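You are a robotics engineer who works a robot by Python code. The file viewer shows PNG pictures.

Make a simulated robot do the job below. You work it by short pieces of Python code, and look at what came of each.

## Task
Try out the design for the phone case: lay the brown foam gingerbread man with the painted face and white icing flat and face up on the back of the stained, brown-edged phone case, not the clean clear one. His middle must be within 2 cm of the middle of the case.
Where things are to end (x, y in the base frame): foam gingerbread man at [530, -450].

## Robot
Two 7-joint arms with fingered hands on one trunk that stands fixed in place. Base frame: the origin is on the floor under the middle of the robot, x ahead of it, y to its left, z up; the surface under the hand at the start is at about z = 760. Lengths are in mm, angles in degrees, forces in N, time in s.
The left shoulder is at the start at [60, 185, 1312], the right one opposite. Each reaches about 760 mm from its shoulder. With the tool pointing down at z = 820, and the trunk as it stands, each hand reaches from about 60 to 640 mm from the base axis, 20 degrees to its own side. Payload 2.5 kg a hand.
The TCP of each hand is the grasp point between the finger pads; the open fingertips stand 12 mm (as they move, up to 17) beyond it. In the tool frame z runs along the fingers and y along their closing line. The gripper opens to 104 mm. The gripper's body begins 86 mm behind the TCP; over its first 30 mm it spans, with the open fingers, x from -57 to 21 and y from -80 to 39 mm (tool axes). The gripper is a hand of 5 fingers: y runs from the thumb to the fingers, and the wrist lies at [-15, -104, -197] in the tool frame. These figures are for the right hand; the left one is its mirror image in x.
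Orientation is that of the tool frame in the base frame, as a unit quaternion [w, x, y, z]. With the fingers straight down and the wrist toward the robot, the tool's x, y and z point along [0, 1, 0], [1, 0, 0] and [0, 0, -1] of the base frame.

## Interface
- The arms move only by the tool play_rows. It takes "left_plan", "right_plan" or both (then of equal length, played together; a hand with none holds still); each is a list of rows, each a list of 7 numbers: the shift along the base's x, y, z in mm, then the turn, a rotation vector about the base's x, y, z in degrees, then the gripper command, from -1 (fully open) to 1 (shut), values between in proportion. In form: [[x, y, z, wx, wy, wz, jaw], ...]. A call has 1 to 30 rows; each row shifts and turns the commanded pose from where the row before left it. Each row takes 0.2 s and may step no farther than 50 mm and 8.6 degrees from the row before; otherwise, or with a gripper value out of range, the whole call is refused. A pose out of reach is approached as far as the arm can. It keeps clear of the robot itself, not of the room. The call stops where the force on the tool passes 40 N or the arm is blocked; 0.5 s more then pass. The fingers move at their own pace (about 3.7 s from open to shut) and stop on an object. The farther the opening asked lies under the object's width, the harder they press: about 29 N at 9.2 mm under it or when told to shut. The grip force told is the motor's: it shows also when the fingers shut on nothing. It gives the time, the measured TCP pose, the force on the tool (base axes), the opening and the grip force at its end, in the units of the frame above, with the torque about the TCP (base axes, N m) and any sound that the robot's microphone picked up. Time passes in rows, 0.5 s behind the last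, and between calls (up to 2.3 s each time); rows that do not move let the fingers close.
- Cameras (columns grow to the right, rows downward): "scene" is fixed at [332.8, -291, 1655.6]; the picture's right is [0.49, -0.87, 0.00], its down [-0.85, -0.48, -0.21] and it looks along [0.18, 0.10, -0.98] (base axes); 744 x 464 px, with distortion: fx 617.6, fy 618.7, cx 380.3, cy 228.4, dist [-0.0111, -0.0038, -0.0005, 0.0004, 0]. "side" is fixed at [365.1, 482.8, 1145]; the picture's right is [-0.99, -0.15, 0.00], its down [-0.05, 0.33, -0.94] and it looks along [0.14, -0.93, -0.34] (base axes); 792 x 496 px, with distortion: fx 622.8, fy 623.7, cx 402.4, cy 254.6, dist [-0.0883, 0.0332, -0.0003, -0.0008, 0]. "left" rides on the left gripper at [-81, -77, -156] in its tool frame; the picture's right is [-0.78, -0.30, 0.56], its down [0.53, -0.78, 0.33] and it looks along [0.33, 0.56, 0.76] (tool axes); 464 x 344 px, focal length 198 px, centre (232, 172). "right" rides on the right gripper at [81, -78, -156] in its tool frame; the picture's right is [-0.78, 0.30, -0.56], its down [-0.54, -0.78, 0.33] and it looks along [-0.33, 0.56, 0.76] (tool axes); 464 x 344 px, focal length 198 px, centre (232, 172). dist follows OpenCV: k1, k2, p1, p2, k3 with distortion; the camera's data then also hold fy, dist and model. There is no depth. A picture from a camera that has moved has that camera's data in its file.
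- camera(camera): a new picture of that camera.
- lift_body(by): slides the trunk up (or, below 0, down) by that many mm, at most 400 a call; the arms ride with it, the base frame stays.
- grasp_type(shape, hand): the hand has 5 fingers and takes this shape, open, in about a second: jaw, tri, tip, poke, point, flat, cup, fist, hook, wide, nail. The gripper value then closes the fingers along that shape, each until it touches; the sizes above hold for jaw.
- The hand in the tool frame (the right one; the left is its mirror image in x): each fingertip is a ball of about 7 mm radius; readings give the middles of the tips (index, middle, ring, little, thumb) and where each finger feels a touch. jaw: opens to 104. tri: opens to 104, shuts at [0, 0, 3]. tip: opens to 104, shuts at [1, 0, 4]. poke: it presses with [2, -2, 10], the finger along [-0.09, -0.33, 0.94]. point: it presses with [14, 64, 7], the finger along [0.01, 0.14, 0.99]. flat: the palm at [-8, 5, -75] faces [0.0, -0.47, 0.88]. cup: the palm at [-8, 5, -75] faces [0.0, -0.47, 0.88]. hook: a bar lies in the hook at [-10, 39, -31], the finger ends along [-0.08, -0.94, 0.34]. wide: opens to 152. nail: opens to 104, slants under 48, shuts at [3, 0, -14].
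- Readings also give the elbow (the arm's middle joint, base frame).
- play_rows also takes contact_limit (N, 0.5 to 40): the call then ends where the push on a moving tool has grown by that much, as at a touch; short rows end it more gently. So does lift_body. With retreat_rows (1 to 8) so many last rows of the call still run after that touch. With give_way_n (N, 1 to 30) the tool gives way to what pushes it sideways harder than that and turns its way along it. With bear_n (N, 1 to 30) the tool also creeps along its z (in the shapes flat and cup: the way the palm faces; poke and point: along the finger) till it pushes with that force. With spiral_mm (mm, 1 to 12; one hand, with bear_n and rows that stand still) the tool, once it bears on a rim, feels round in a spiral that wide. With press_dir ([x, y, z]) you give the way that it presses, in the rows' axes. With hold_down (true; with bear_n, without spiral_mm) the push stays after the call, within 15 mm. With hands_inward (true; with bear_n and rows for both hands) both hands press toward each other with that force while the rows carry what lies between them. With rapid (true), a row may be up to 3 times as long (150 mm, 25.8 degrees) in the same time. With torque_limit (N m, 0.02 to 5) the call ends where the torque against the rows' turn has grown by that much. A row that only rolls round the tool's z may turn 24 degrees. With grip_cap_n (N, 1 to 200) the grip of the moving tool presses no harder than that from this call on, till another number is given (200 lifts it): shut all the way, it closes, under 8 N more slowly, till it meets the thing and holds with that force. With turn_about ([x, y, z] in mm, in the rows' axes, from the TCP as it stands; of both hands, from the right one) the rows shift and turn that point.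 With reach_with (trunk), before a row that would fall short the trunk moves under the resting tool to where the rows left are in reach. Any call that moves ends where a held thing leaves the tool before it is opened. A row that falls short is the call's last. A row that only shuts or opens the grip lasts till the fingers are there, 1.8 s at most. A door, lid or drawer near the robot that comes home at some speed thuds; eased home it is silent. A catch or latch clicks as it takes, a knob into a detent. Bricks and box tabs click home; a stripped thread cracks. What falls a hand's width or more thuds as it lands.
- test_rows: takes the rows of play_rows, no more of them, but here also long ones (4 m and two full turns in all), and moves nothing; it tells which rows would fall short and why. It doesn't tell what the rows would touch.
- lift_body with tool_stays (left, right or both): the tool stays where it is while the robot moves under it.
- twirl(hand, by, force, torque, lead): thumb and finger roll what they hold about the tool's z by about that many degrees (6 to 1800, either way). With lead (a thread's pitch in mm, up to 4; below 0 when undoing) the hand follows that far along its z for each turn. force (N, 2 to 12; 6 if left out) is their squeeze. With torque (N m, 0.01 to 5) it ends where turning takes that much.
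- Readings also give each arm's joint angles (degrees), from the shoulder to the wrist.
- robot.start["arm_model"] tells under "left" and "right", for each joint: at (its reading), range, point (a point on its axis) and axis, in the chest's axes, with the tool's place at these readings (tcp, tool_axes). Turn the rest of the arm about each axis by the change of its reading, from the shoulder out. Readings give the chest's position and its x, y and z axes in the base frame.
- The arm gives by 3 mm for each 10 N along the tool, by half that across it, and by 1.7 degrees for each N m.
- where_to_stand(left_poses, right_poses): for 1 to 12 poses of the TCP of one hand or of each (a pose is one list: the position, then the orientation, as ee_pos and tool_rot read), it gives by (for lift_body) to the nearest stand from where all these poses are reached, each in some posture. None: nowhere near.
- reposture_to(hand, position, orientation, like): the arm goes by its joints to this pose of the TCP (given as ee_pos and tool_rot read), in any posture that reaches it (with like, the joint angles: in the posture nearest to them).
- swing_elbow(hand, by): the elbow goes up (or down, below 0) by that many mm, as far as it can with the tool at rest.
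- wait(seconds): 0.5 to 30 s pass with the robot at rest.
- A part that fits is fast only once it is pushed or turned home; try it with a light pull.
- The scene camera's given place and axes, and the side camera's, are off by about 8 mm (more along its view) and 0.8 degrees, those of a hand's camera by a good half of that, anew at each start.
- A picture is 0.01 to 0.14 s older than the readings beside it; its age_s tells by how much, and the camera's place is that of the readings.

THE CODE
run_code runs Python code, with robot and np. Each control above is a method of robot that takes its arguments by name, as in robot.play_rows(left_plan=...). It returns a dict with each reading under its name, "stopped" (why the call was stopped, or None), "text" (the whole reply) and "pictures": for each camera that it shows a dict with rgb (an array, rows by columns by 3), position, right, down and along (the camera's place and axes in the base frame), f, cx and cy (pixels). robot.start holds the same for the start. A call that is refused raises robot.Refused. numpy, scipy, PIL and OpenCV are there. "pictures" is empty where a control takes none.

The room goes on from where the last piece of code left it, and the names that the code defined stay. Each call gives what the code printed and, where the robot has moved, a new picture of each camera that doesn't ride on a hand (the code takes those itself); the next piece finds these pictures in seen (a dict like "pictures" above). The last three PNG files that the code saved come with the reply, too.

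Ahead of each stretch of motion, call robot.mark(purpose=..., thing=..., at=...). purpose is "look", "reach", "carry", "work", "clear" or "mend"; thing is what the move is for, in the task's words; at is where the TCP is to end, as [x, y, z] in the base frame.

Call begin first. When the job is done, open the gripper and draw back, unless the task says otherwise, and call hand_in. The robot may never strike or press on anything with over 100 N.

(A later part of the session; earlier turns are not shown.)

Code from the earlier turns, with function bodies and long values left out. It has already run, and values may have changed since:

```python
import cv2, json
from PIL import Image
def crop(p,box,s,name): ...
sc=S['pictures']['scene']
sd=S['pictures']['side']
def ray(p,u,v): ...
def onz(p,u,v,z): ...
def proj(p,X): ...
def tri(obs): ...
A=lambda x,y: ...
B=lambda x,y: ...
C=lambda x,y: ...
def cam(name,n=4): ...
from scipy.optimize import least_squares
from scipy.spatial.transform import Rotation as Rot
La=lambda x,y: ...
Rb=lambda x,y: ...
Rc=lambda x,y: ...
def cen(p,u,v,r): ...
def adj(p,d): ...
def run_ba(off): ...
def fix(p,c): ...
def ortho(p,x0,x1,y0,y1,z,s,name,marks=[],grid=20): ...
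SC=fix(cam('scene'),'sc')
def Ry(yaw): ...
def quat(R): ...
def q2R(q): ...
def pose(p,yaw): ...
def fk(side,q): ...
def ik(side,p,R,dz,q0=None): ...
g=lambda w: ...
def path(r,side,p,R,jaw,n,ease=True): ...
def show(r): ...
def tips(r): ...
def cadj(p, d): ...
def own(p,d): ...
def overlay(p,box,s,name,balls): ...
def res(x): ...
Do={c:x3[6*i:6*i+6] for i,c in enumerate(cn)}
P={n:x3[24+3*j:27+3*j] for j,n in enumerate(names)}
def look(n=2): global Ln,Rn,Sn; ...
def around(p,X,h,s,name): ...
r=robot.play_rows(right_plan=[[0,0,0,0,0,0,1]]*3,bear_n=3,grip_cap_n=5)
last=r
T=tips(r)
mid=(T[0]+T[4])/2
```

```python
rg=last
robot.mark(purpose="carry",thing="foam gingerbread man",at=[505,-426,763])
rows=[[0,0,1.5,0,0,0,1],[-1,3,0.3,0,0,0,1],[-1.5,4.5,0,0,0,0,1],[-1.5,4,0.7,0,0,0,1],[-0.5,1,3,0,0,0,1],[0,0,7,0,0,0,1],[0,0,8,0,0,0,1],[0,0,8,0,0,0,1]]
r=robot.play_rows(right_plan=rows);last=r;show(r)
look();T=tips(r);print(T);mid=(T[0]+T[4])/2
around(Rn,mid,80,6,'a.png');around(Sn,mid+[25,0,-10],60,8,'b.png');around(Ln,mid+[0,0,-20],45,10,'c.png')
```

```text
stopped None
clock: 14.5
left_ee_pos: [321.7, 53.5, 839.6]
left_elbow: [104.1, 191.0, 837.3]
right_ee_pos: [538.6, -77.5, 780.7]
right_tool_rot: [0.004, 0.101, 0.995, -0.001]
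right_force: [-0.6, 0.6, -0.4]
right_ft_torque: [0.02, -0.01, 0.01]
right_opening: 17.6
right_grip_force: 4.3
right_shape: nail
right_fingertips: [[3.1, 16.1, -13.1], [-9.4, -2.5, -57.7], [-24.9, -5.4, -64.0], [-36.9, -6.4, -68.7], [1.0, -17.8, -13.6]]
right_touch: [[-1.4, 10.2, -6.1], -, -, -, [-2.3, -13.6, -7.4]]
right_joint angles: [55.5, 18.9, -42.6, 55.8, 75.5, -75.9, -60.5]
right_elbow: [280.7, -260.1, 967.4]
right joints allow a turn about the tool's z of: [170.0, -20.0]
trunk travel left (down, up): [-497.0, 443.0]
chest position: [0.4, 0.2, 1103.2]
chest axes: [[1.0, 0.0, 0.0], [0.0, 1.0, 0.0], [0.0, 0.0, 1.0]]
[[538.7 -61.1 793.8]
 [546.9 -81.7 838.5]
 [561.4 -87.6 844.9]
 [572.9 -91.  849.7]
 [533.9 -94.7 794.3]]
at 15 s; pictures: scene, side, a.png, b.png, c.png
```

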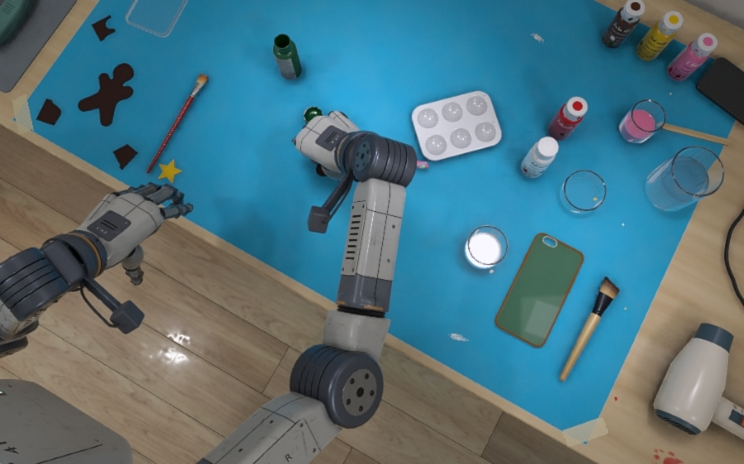

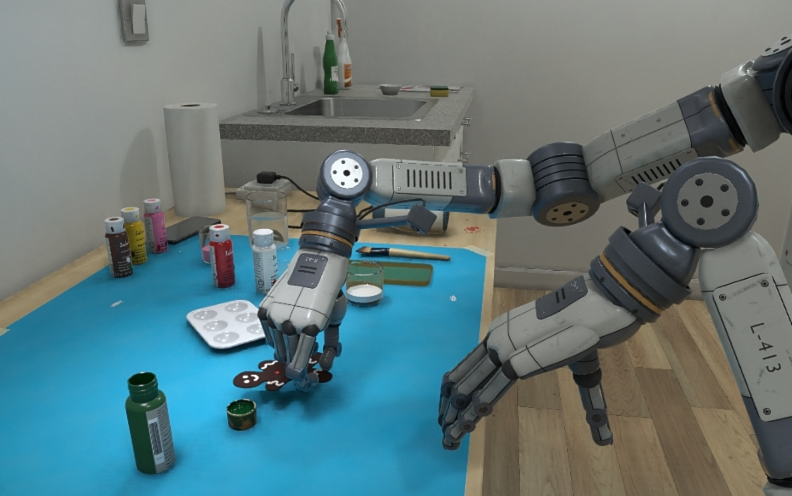

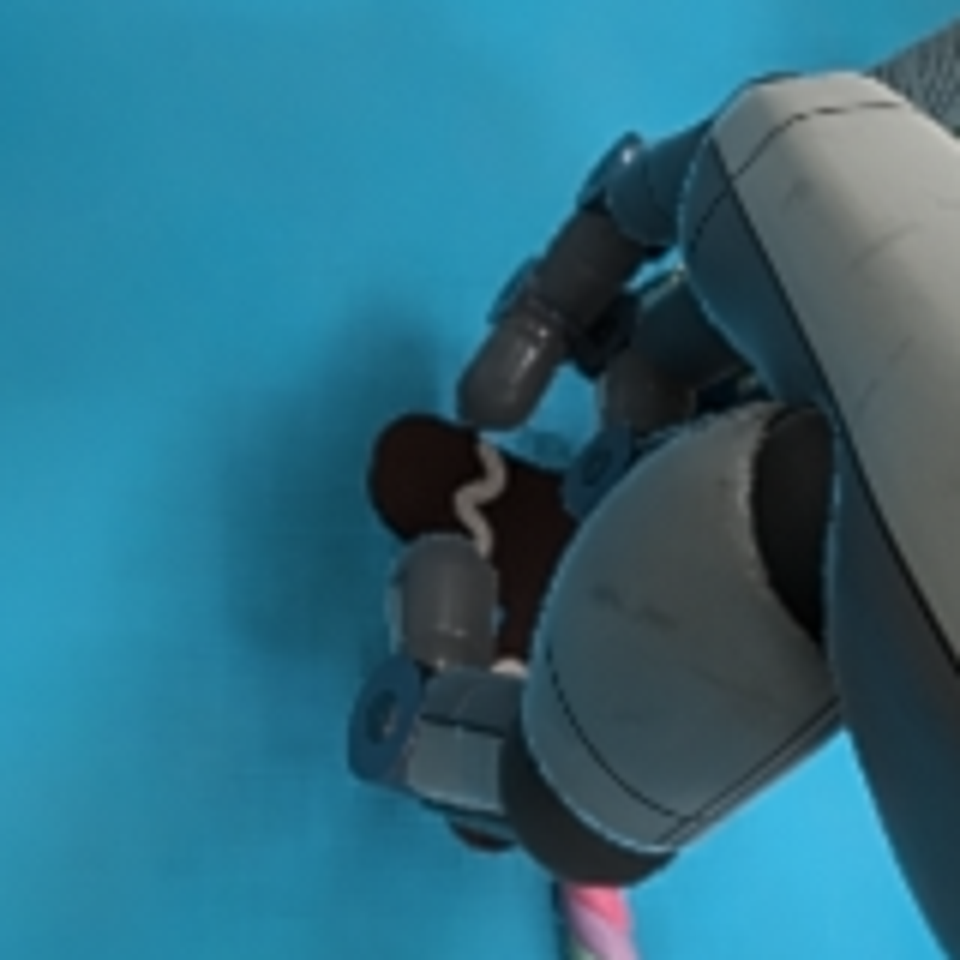

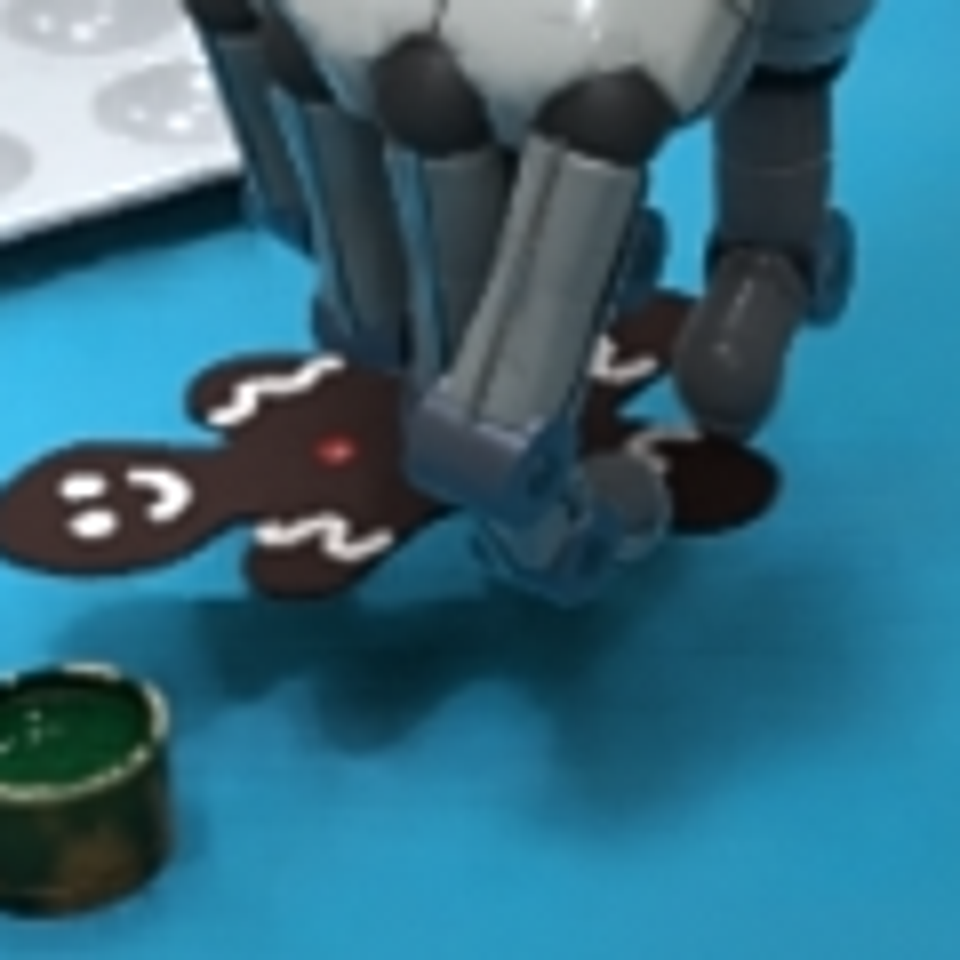

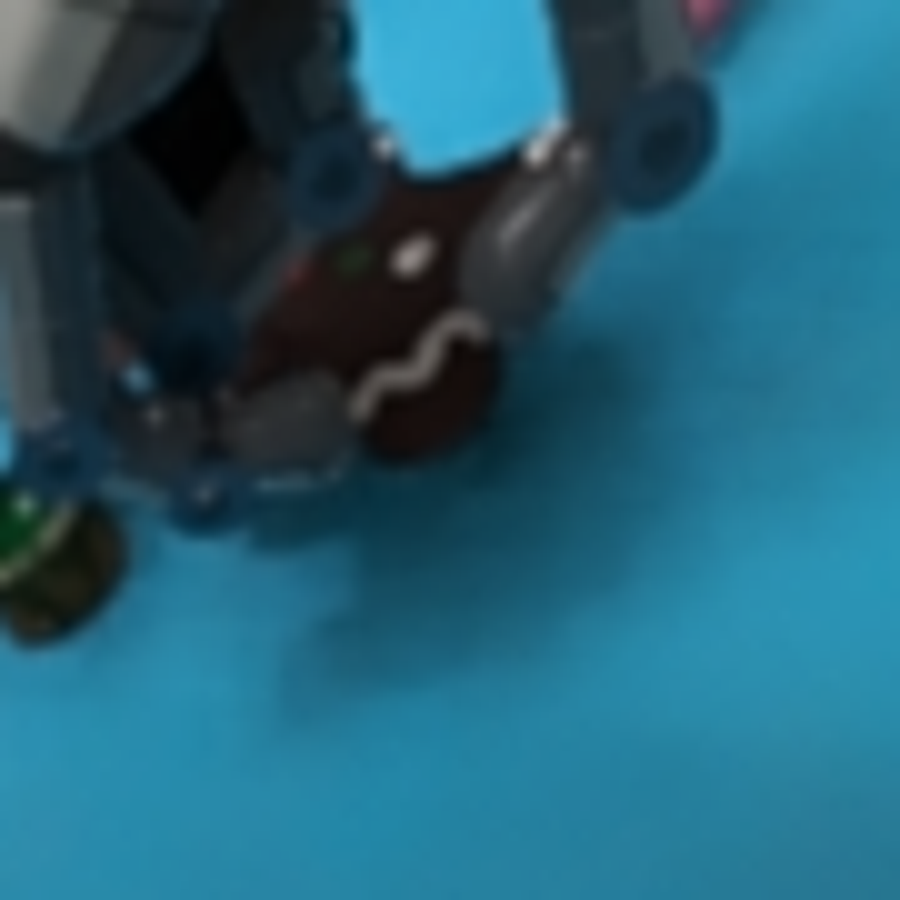

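```python
def unc(p,X,h,s,x,y):
    u,v=proj(p,X)[0].astype(int);return (u-h+x/s-.5,v-h+y/s-.5)
Sb=lambda x,y:unc(Sn,mid+[25,0,-10],60,8,x,y); Lc=lambda x,y:unc(Ln,mid+[0,0,-20],45,10,x,y); Ra=lambda x,y:unc(Rn,mid,80,6,x,y)
pt=np.array(last['right_ee_pos']);Rt=q2R(last['right_tool_rot'])
X,e=tri([(Sn,*Sb(540,483)),(Ln,*Lc(58,460)),(Rn,*Ra(608,165))]);pip=Rt.T@(X-pt);print('pip cap',X,e,pip)
ob=[(Sn,'red',Sb(335,451)),(Sn,'eyeL',Sb(93,523)),(Sn,'eyeR',Sb(84,488)),(Ln,'white',Lc(411,257)),(Ln,'green',Lc(353,259))]
c0=np.array([577.6,-93,761.8]);pin0=np.array([542.5,-91,761.8])
def f(x):
    Rm=Rot.from_rotvec(np.radians(x[3:])).as_matrix()
    return np.r_[np.concatenate([proj(p,Rm@(P[n]-c0)+x[:3])[0]-np.array(uv) for p,n,uv in ob])/.4,x[3:5]/5,(Rm@(pin0-c0)+x[:3]-(pin0+pt-np.array(rg['right_ee_pos'])))/1.5]
s=least_squares(f,np.r_[c0+[-6,14,27],0,0,0]);print(s.x,s.cost)
cT=Rt.T@(s.x[:3]-pt);print('centre in tool',cT)
ax=(P['eyeL']+P['eyeR'])/2-np.array([543,-109,761.8]);print('axis',np.degrees(np.arctan2(ax[1],ax[0])))
gl=tri([(cadj(sc,Do['sc']),*C(190,176)),(cadj(sd,Do['sd']),320+263/6-.5,230+229/6-.5)]);print('glass rim',gl)
for yaw in(50,47,44):
    t=np.array([532,-444.5,772])-Ry(yaw)@cT; k=t+Ry(yaw)@pip
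    print(yaw,t,k,np.linalg.norm(k[:2]-gl[0][:2])-29)
```

```text
pip cap [537.  -28.7 817.4] [1.0, 1.4, 0.7] [ 11.1  47.5 -36.8]
[573.7 -79.3 788.8   0.3   1.5   2.2] 2.6913218285354357
centre in tool [-34.8   5.3  -7.8]
axis 27.279804879853113
glass rim (array([ 544.2, -344.2,  809.1]), [0.0, 0.0])
50 [ 502.  -426.2  764.2] [ 524.  -382.7  801. ] 14.458220948638349
47 [ 503.  -424.6  764.2] [ 527.2 -382.3  801. ] 12.736772669606111
44 [ 504.1 -423.1  764.2] [ 530.5 -382.2  801. ] 11.362581353468741
at 15 s; pictures: none, as the robot has not moved
```

```python
yawP=52;tgt=np.array([528.5,-447,772])-Ry(yawP)@cT;print(tgt)
ss=lambda t:(lambda u:3*u*u-2*u**3)(np.clip(t,0,1))
N=24;k=np.arange(N+1);h=ss((k-1)/19)
XY=pt[:2]+h[:,None]*(tgt[:2]-pt[:2]);Z=pt[2]+(840-pt[2])*ss(k/7)+(808-840)*ss((k-18)/6)
w=np.degrees(Rot.from_matrix(Ry(yawP)@Rt.T).as_rotvec())
rows=[[float(a) for a in np.r_[XY[i+1]-XY[i],Z[i+1]-Z[i],w*(h[i+1]-h[i]),1]] for i in range(N)]
t=robot.test_rows(right_plan=rows+[[0,0,-48,0,0,0,1]])['text'];print(t)
if t.startswith('every row'):
    robot.mark(purpose="carry",thing="foam gingerbread man",at=[float(a) for a in tgt.round()])
    r=robot.play_rows(right_plan=rows);last=r;show(r)
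    look();T=tips(r);mid=(T[0]+T[4])/2
    around(Rn,mid,110,4,'a.png');around(Sn,mid+[25,0,-20],55,9,'b.png')
    Cn=cadj(cam('scene',2),Do['sc']);around(Cn,[533,-430,780],90,5,'c.png')
```

```text
[ 497.9 -429.7  764.2]
every row is in reach
right fingertips at the last pose, as now bent (base frame): [[506.0, -416.0, 773.0], [504.0, -439.0, 817.0], [515.0, -450.0, 824.0], [524.0, -458.0, 829.0], [486.0, -444.0, 774.0]]
stopped None
clock: 19.6
left_ee_pos: [321.7, 53.5, 839.6]
left_elbow: [104.1, 191.0, 837.3]
right_ee_pos: [498.3, -430.9, 808.0]
right_tool_rot: [0.0, 0.325, 0.946, 0.0]
right_force: [-0.6, -0.6, 0.2]
right_ft_torque: [0.02, 0.0, 0.02]
right_opening: 17.5
right_grip_force: 4.5
right_shape: nail
right_fingertips: [[3.1, 16.1, -13.1], [-9.4, -2.5, -57.7], [-24.9, -5.4, -64.0], [-36.9, -6.4, -68.7], [1.0, -17.8, -13.6]]
right_touch: [[-2.1, 10.7, -6.9], -, -, -, [-2.8, -13.0, -6.7]]
right_joint angles: [58.3, 48.0, -25.0, 30.1, 82.4, -85.4, -83.7]
right_elbow: [228.6, -379.5, 1017.5]
right joints allow a turn about the tool's z of: [180.0, 0.0]
trunk travel left (down, up): [-497.0, 443.0]
chest position: [0.4, 0.2, 1103.2]
chest axes: [[1.0, 0.0, 0.0], [0.0, 1.0, 0.0], [0.0, 0.0, 1.0]]
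at 20 s; pictures: scene, side, a.png, b.png, c.png
```

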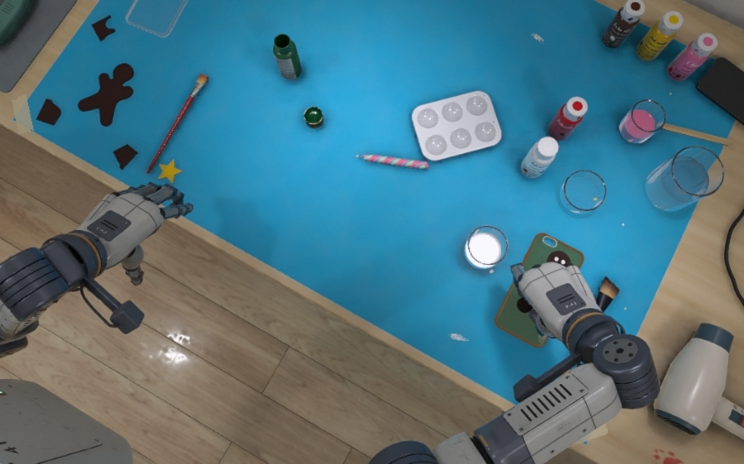

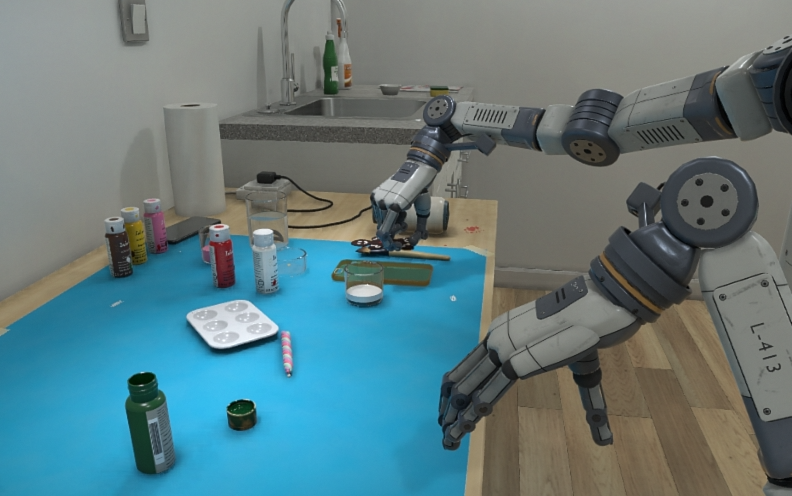

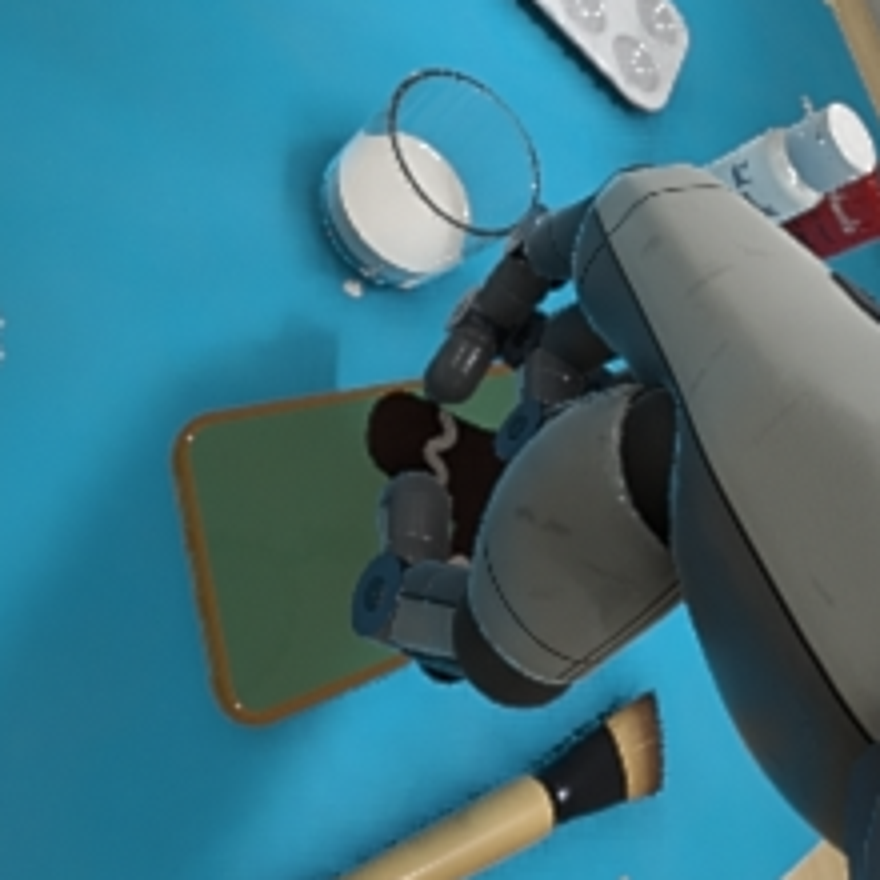

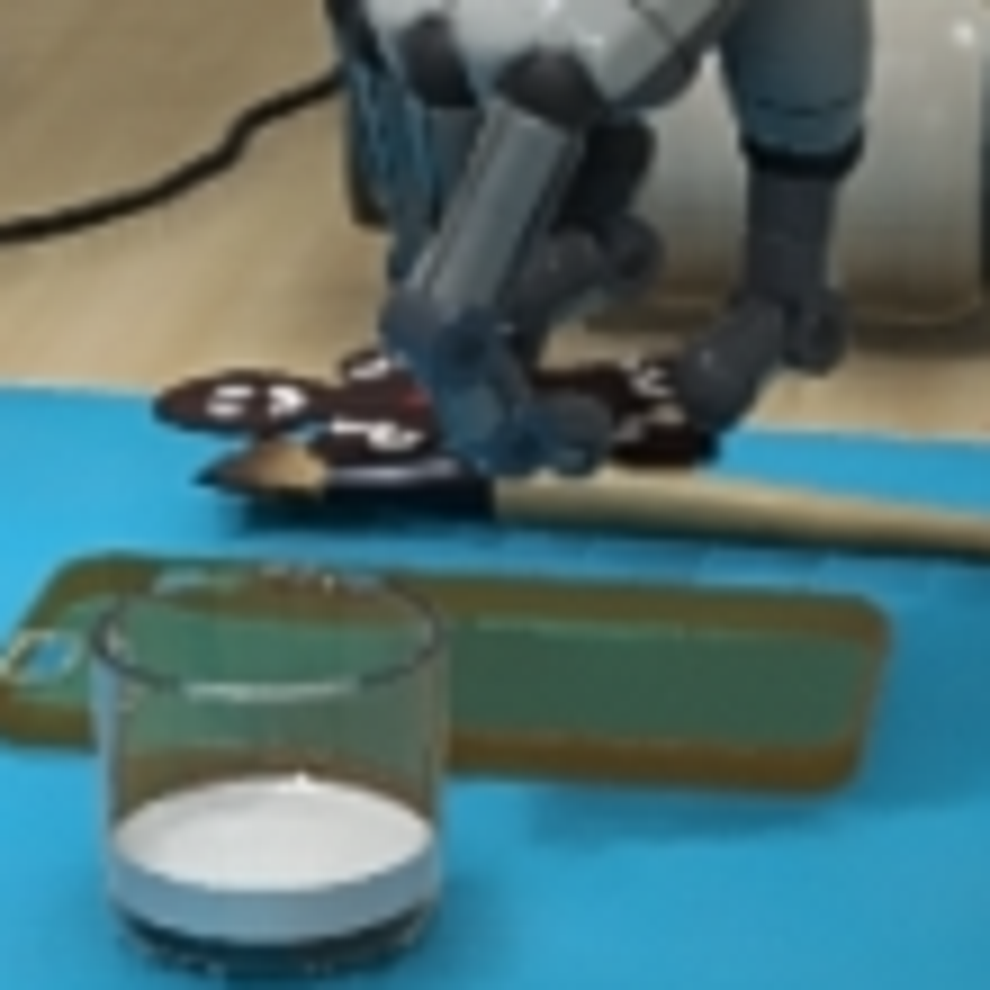

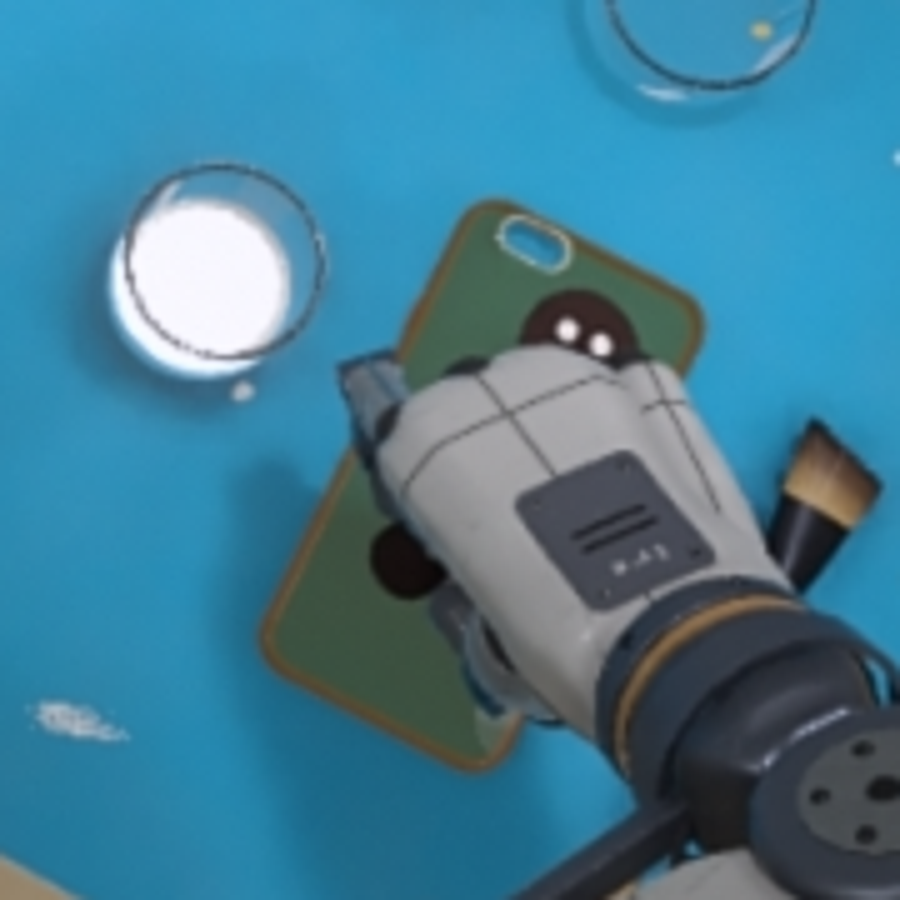

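```python
Cc=lambda x,y:unc(Cn,[533,-430,780],90,5,x,y);Sb=lambda x,y:unc(Sn,mid+[25,0,-20],55,9,x,y);Ra=lambda x,y:unc(Rn,mid,110,4,x,y)
for n,a,b in[('eyeL',(567,329),(227,408)),('eyeR',(600,344),(233,392))]: print(n,tri([(Cn,*Cc(*a)),(Sn,*Sb(*b))]))
for a in[(338,365),(390,349)]:
    X=onz(Cn,*Cc(*a),845);print('pip',X,np.linalg.norm(X[:2]-gl[0][:2])-29)
print('foot',onz(Cn,*Cc(408,562),816))
print('drop',onz(Rn,*Ra(352,289),760),P['drop'])
ortho(Rn,430,640,-540,-300,769.5,4,'a.png')
ortho(Cn,430,640,-540,-300,816,4,'b.png')
```

```text
eyeL (array([ 572.2, -436.6,  814.3]), [0.4, 0.4])
eyeR (array([ 573.2, -446.6,  813.8]), [0.2, 0.2])
pip [ 524.9 -381.7  845. ] 13.138083976755738
pip [ 535.7 -392.   845. ] 19.514071954026825
foot [ 492.2 -426.4  816. ]
drop [ 521.1 -370.3  760. ] [ 524.1 -369.8  759.2]
at 20 s; pictures: a.png, b.png
```

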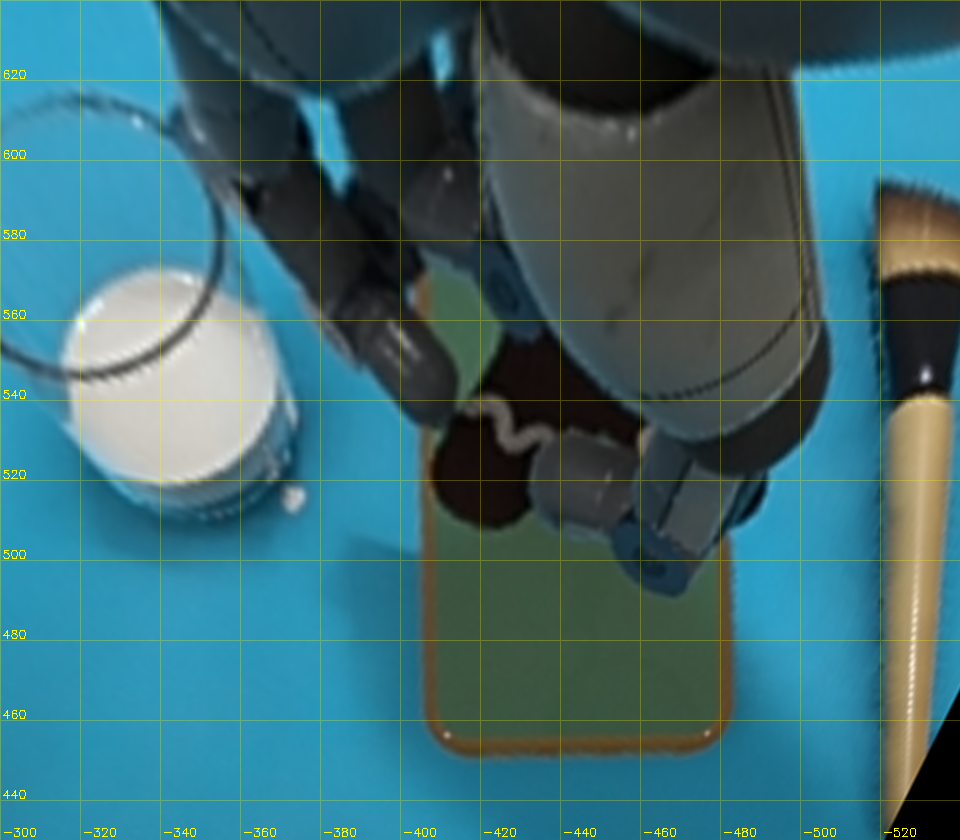

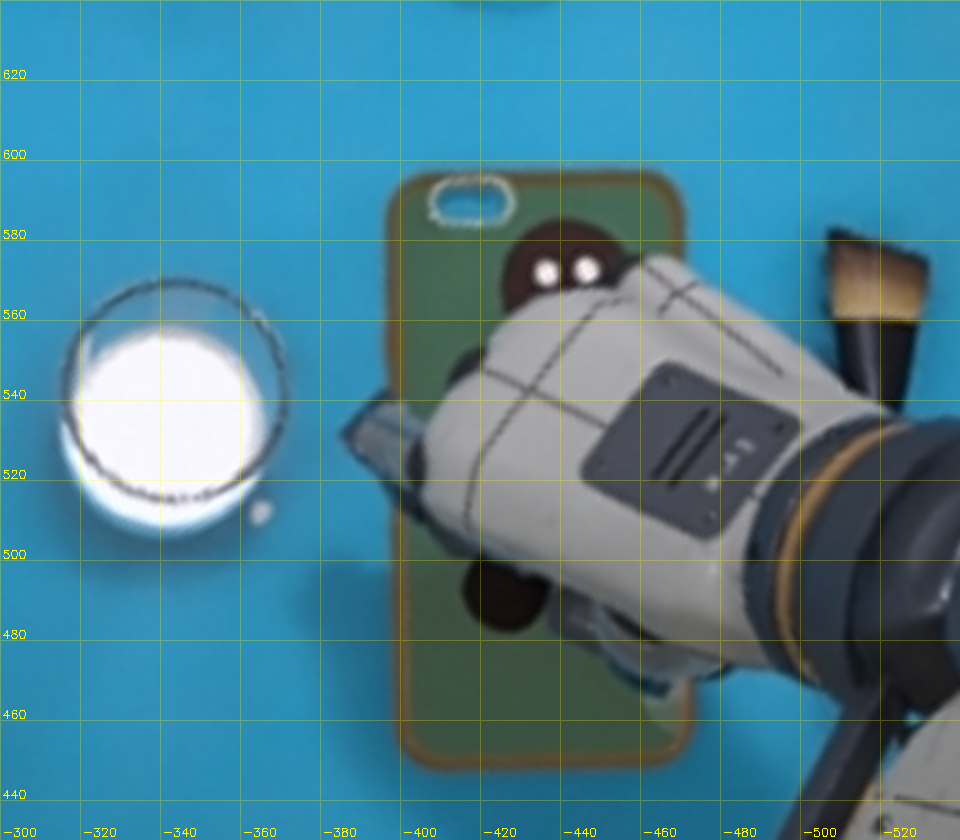

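```python
robot.mark(purpose="carry",thing="foam gingerbread man",at=[499,-430,763])
rows=path(last,'right',[498.5,-429.8,771],Ry(49.5),1,5)
r=robot.play_rows(right_plan=rows);print(r['stopped'],r['right_ee_pos'],r['right_force'])
if r['stopped'] is None:
    r=robot.play_rows(right_plan=[[0,0,-2,0,0,0,1]]*2+[[0,0,-1,0,0,0,1]]*7,contact_limit=2)
last=r;show(r)
look();T=tips(r);mid=(T[0]+T[4])/2
around(Rn,mid,110,4,'a.png');around(Sn,mid+[25,0,0],55,9,'b.png')
Cn=cadj(cam('scene',2),Do['sc']);around(Cn,[533,-430,780],90,5,'c.png')
```

```text
None [497.6, -429.0, 771.1] [0.0, -0.3, 0.5]
stopped stopped in row 9 (right hand): the force on the tool changed by as much as was asked; the commanded pose now lies on the row's line, as far along as the tool got
clock: 23.3
left_ee_pos: [321.6, 53.6, 839.6]
left_elbow: [105.1, 191.8, 831.8]
right_ee_pos: [497.6, -429.2, 764.6]
right_tool_rot: [-0.001, 0.345, 0.939, 0.001]
right_force: [0.9, 0.1, 0.3]
right_ft_torque: [0.01, 0.0, -0.02]
right_opening: 18.1
right_grip_force: 4.6
right_shape: nail
right_fingertips: [[3.1, 16.1, -13.1], [-9.4, -2.5, -57.7], [-24.9, -5.4, -64.0], [-36.9, -6.4, -68.7], [1.0, -17.8, -13.6]]
right_touch: [[-1.3, 10.7, -6.2], -, -, -, [-2.4, -13.7, -6.9]]
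right_joint angles: [56.5, 44.7, -24.1, 22.7, 81.9, -79.7, -88.3]
right_elbow: [236.7, -369.8, 1006.8]
right joints allow a turn about the tool's z of: [170.0, 0.0]
trunk travel left (down, up): [-497.0, 443.0]
chest position: [0.4, 0.2, 1103.2]
chest axes: [[1.0, 0.0, 0.0], [0.0, 1.0, 0.0], [0.0, 0.0, 1.0]]
stopped in row 9 (right hand): the force on the tool changed by as much as was asked; the commanded pose now lies on the row's line, as far along as the tool got
at 23 s; pictures: scene, side, a.png, b.png, c.png
```

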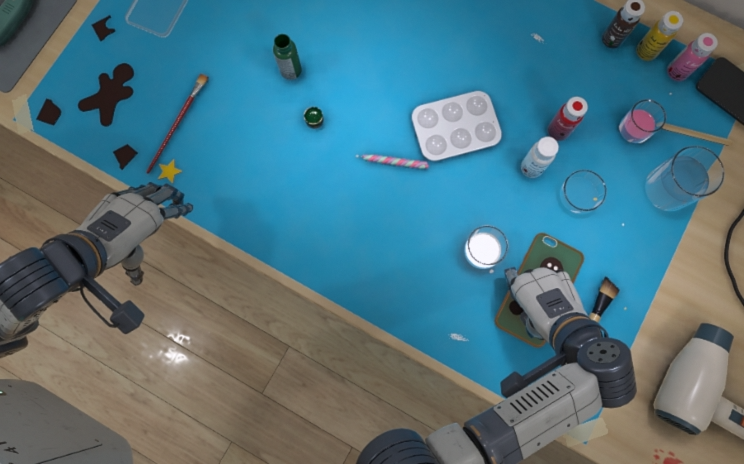

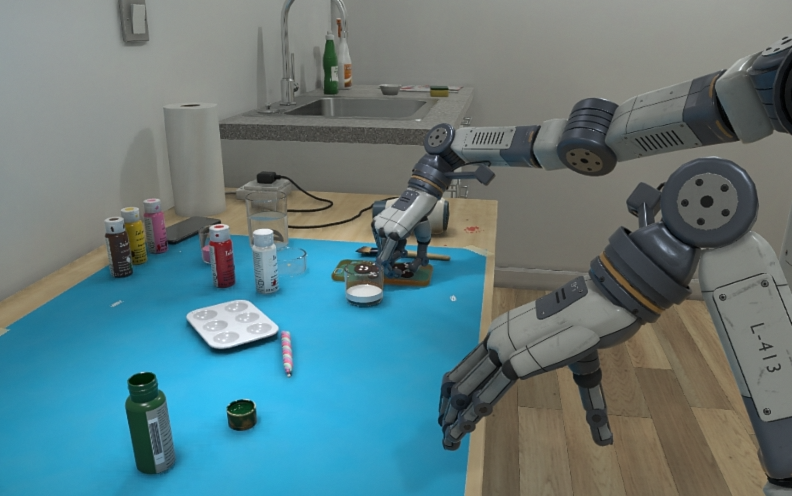

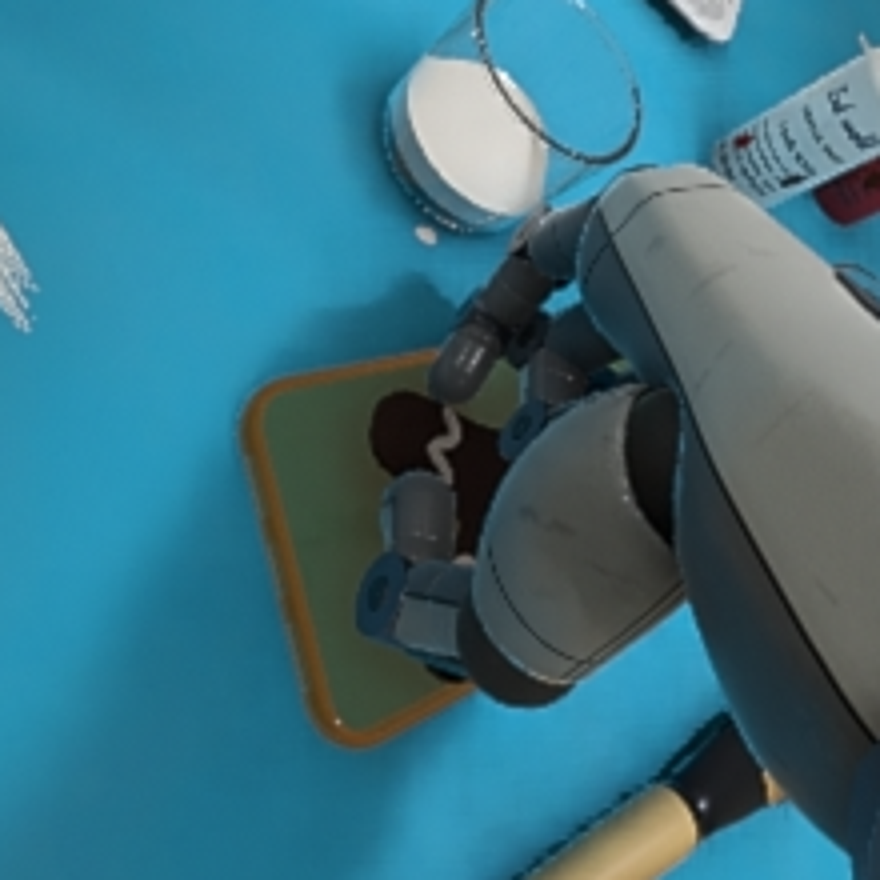

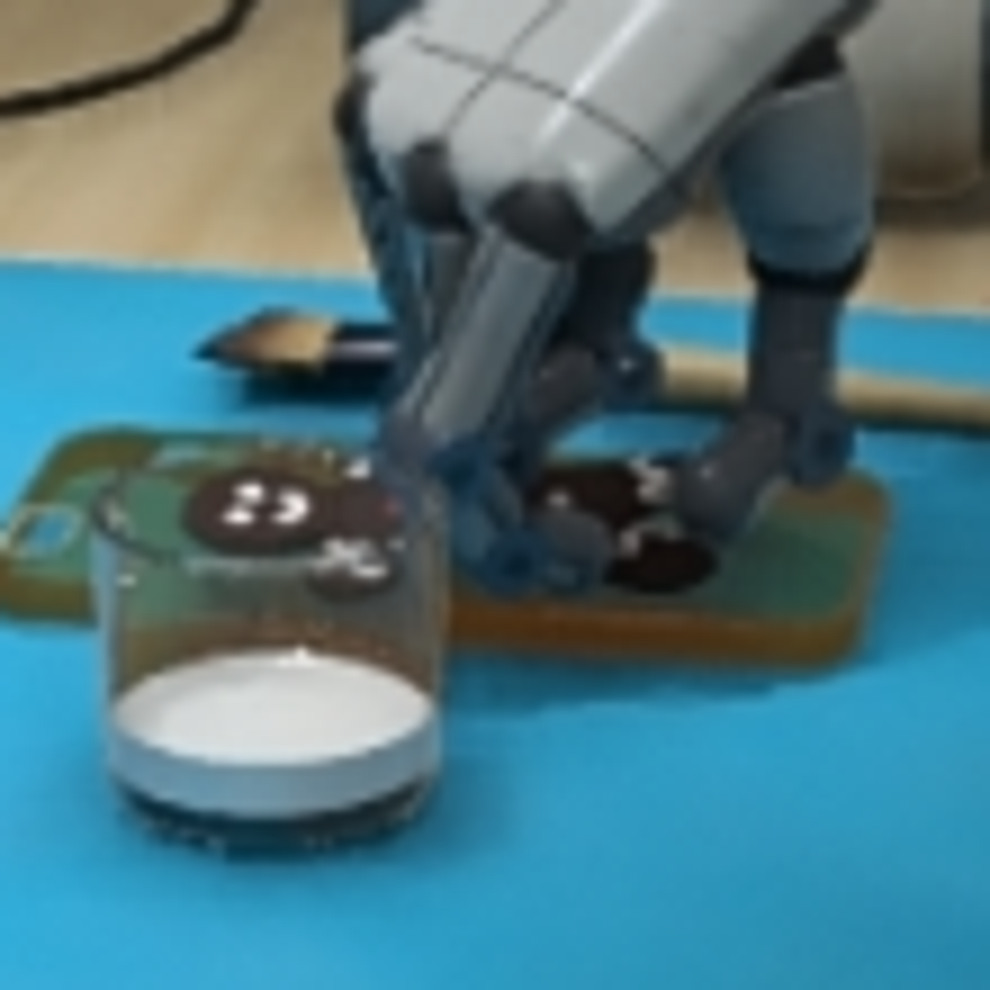

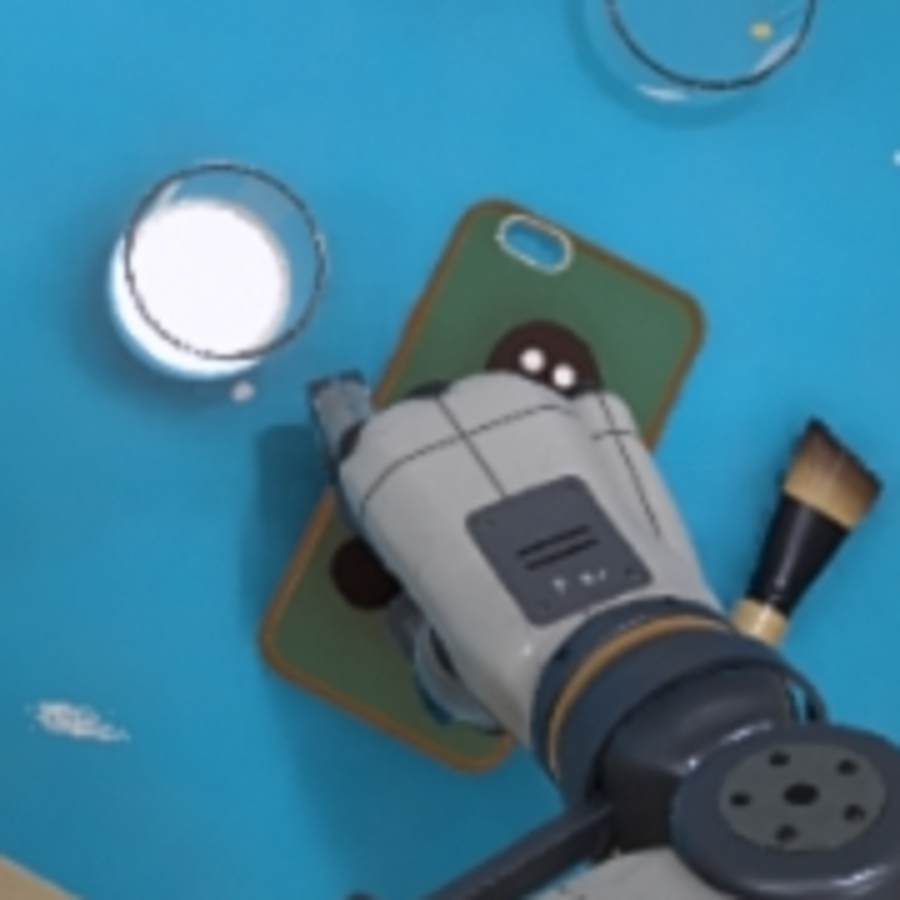

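```python
robot.mark(purpose="clear",thing="foam gingerbread man",at=[400,-429,870])
j=g(31)
rows=[[0,0,0,0,0,0,j]]*2+[[0,0,3,0,0,0,j],[0,0,8,0,0,0,j],[0,0,14,0,0,0,j],[-5,0,20,0,0,0,j],[-14,0,22,0,0,0,j],[-23,0,18,0,0,0,j],[-26,0,12,0,0,0,j],[-20,0,6,0,0,0,j],[-10,0,2,0,0,0,j]]
r=robot.play_rows(right_plan=rows);last=r;show(r)
look();Cn=cadj(cam('scene',3),Do['sc'])
raw=ortho(Cn,430,640,-540,-300,771,4,'a.png');around(Sn,[530,-443,771],60,8,'b.png');around(Rn,[530,-443,771],70,6,'c.png')
f_=cv2.GaussianBlur(raw,(0,0),2).astype(int)
case=(f_[:,:,2]-f_[:,:,0]<80).astype('u1');n,lab,st,ce=cv2.connectedComponentsWithStats(case);i=lab[430,570]
cc=np.array([640-ce[i][1]/4,-300-ce[i][0]/4])
inner=cv2.erode((lab==i).astype('u1'),np.ones((37,37),'u1'))
man=((f_[:,:,1]-f_[:,:,0]<14)&(inner>0)).astype('u1');n,lab,st,ce=cv2.connectedComponentsWithStats(man);i=1+np.argmax(st[1:,4])
mc=np.array([640-ce[i][1]/4,-300-ce[i][0]/4]);print('case',cc,'man',mc,'gap',np.linalg.norm(cc-mc))
```

```text
stopped None
clock: 26.5
left_ee_pos: [321.7, 53.5, 839.6]
left_elbow: [103.7, 190.3, 833.7]
right_ee_pos: [399.9, -431.4, 867.9]
right_tool_rot: [0.0, 0.345, 0.939, 0.001]
right_force: [-0.3, 1.0, -0.8]
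right_ft_torque: [-0.02, 0.02, -0.01]
right_opening: 31.6
right_grip_force: 0.1
right_shape: nail
right_fingertips: [[1.9, 24.0, -13.9], [-8.6, -3.0, -47.9], [-25.1, -6.4, -55.3], [-37.9, -9.1, -61.8], [1.1, -22.8, -14.2]]
right_joint angles: [13.3, 74.4, -1.6, 76.4, 105.1, -80.5, -62.9]
right_elbow: [95.2, -445.4, 1036.7]
right joints allow a turn about the tool's z of: [220.0, -50.0]
trunk travel left (down, up): [-497.0, 443.0]
chest position: [0.4, 0.2, 1103.3]
chest axes: [[1.0, 0.0, 0.0], [0.0, 1.0, 0.0], [0.0, 0.0, 1.0]]
case [ 513.6 -461.7] man [ 497.3 -468.2] gap 17.60165980396591
at 26 s; pictures: scene, side, a.png, b.png, c.png
```

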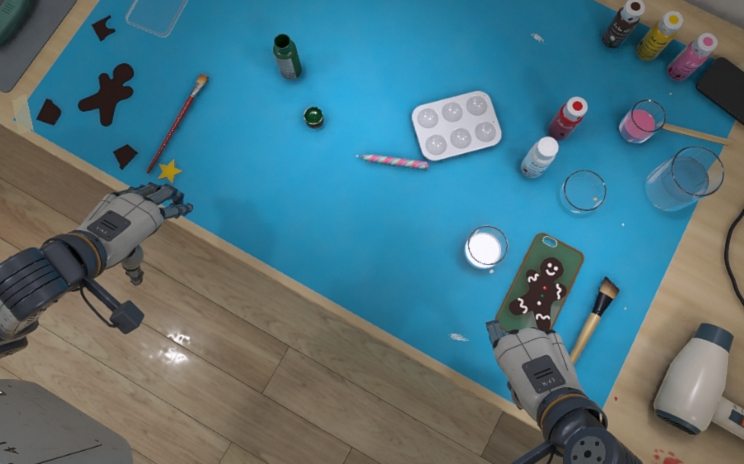

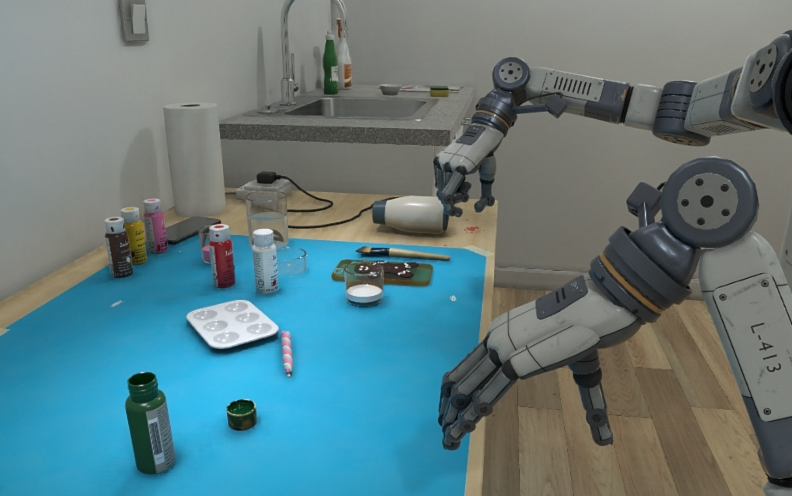

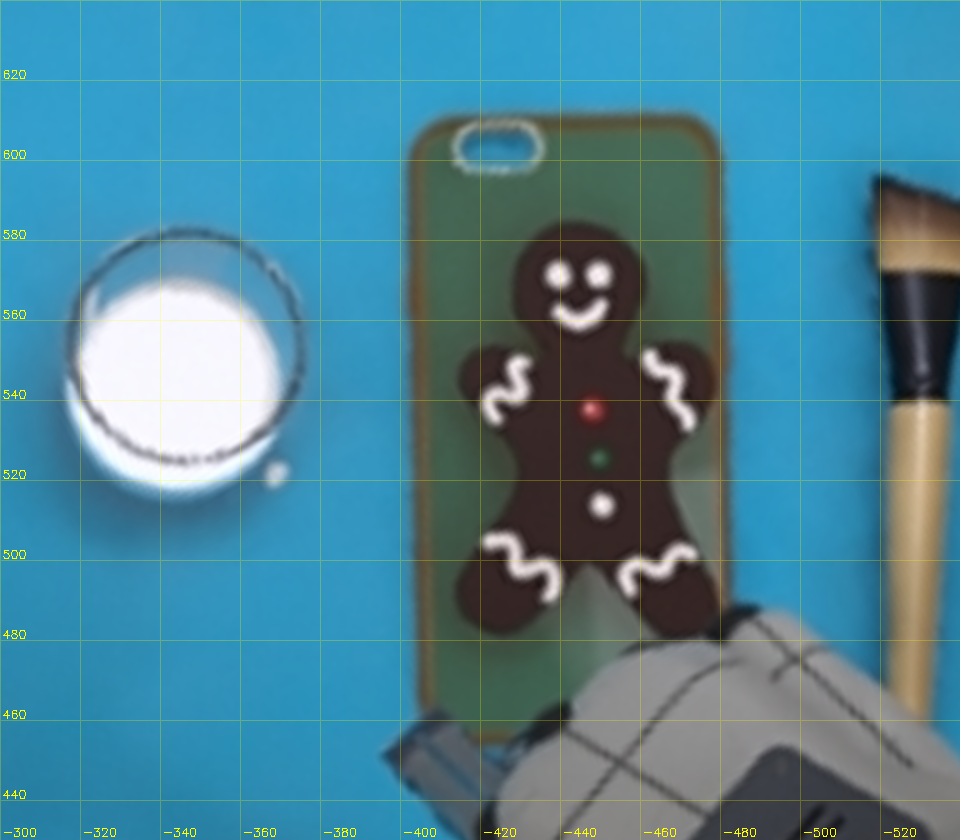

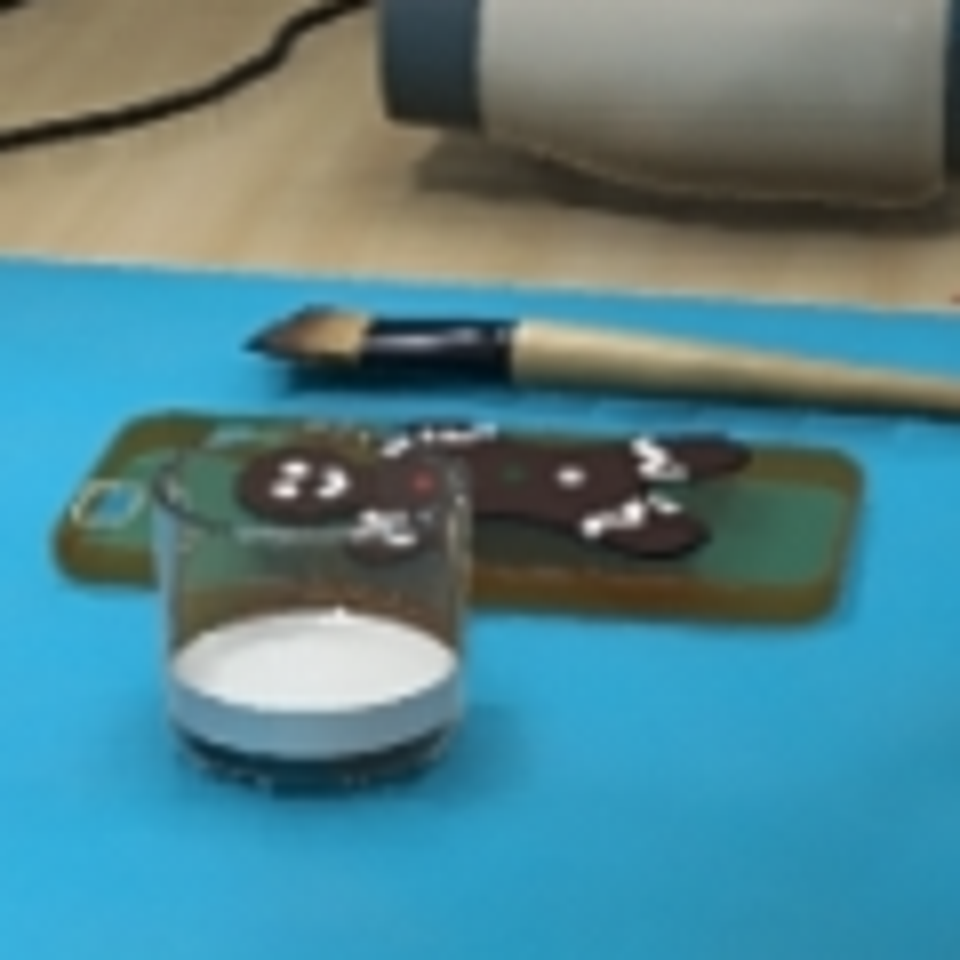

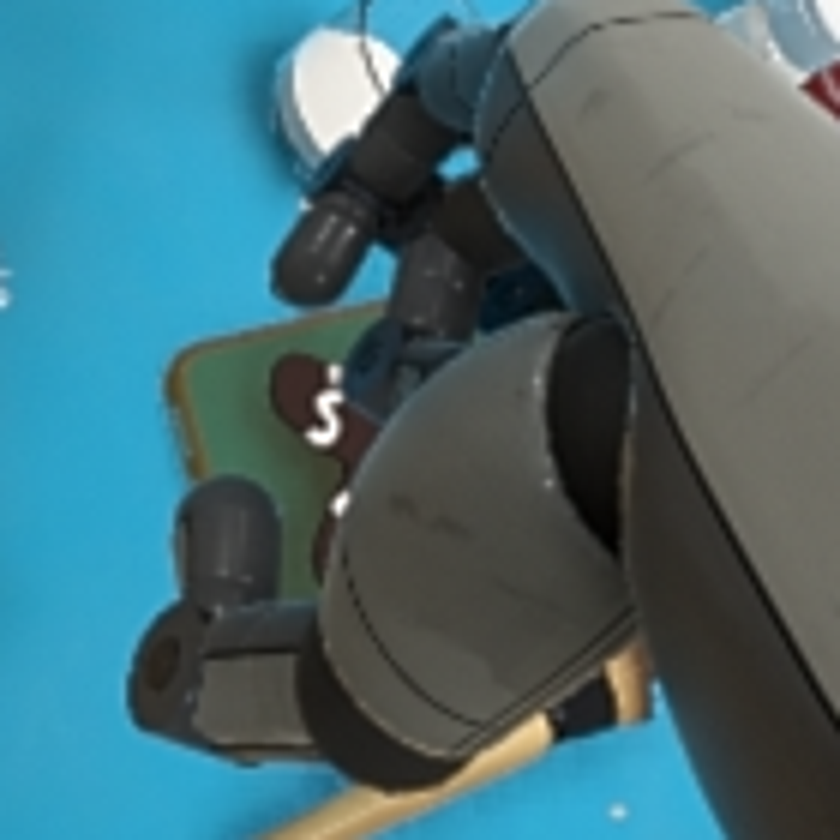

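```python
O=lambda x,y:np.array([640-y/4,-300-x/4,771]);Sb=lambda x,y:unc(Sn,[530,-443,771],60,8,x,y)
Q={}
for n,a,b in[('red',(592,409),(423,483)),('green',(599,458),(516,473)),('white',(602,505),(569,475)),('eyeL',(558,274),(286,488)),('eyeR',(598,274),(295,469))]:
    Q[n],e=tri([(Cn,*proj(Cn,O(*a))[0]),(Sn,*Sb(*b))]);print(n,Q[n],e)
a=np.array([P[n][:2] for n in Q]);b=np.array([Q[n][:2] for n in Q])
za=(a-a.mean(0))@[1,1j];zb=(b-b.mean(0))@[1,1j];th=np.angle((zb*za.conj()).sum())
c=((c0[:2]-a.mean(0))@[1,1j])*np.exp(1j*th)+b.mean(0)@[1,1j]
print('man',c,'gap to case middle',abs(c-(533-443j)),'to given',abs(c-(530-450j)))
d=np.abs(cv2.GaussianBlur(Cn['rgb'],(0,0),1).astype(int)-cv2.GaussianBlur(SC['rgb'],(0,0),1)).max(2)
Image.fromarray(np.clip(d*3,0,255).astype('u1')).save('a.png')
```

```text
red [ 541.2 -448.2  768.4] [2.7, 2.7]
green [ 525.1 -449.6  771.9] [0.2, 0.2]
white [ 513.9 -450.3  771.9] [0.2, 0.2]
eyeL [ 571.4 -439.8  769.2] [0.7, 0.7]
eyeR [ 571.5 -449.8  769.5] [0.5, 0.5]
man (529.2929957794549-447.36311428166437j) gap to case middle 5.725263882652261 to given 2.730022208596655
at 26 s; pictures: a.png
```

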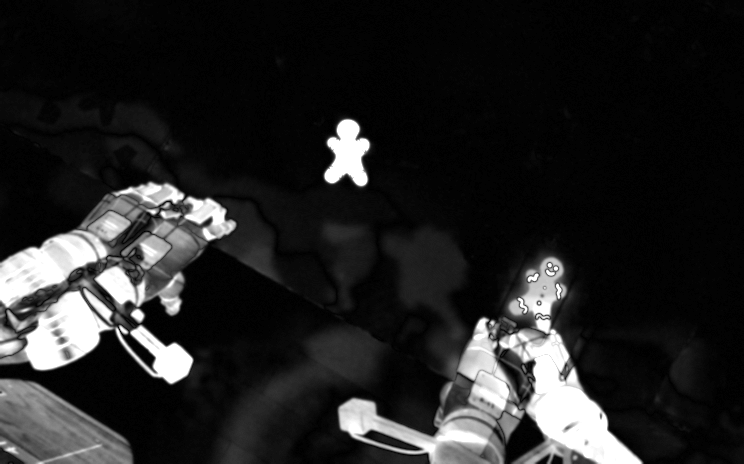

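Request:
hand_in()

```text
Handed in.
```

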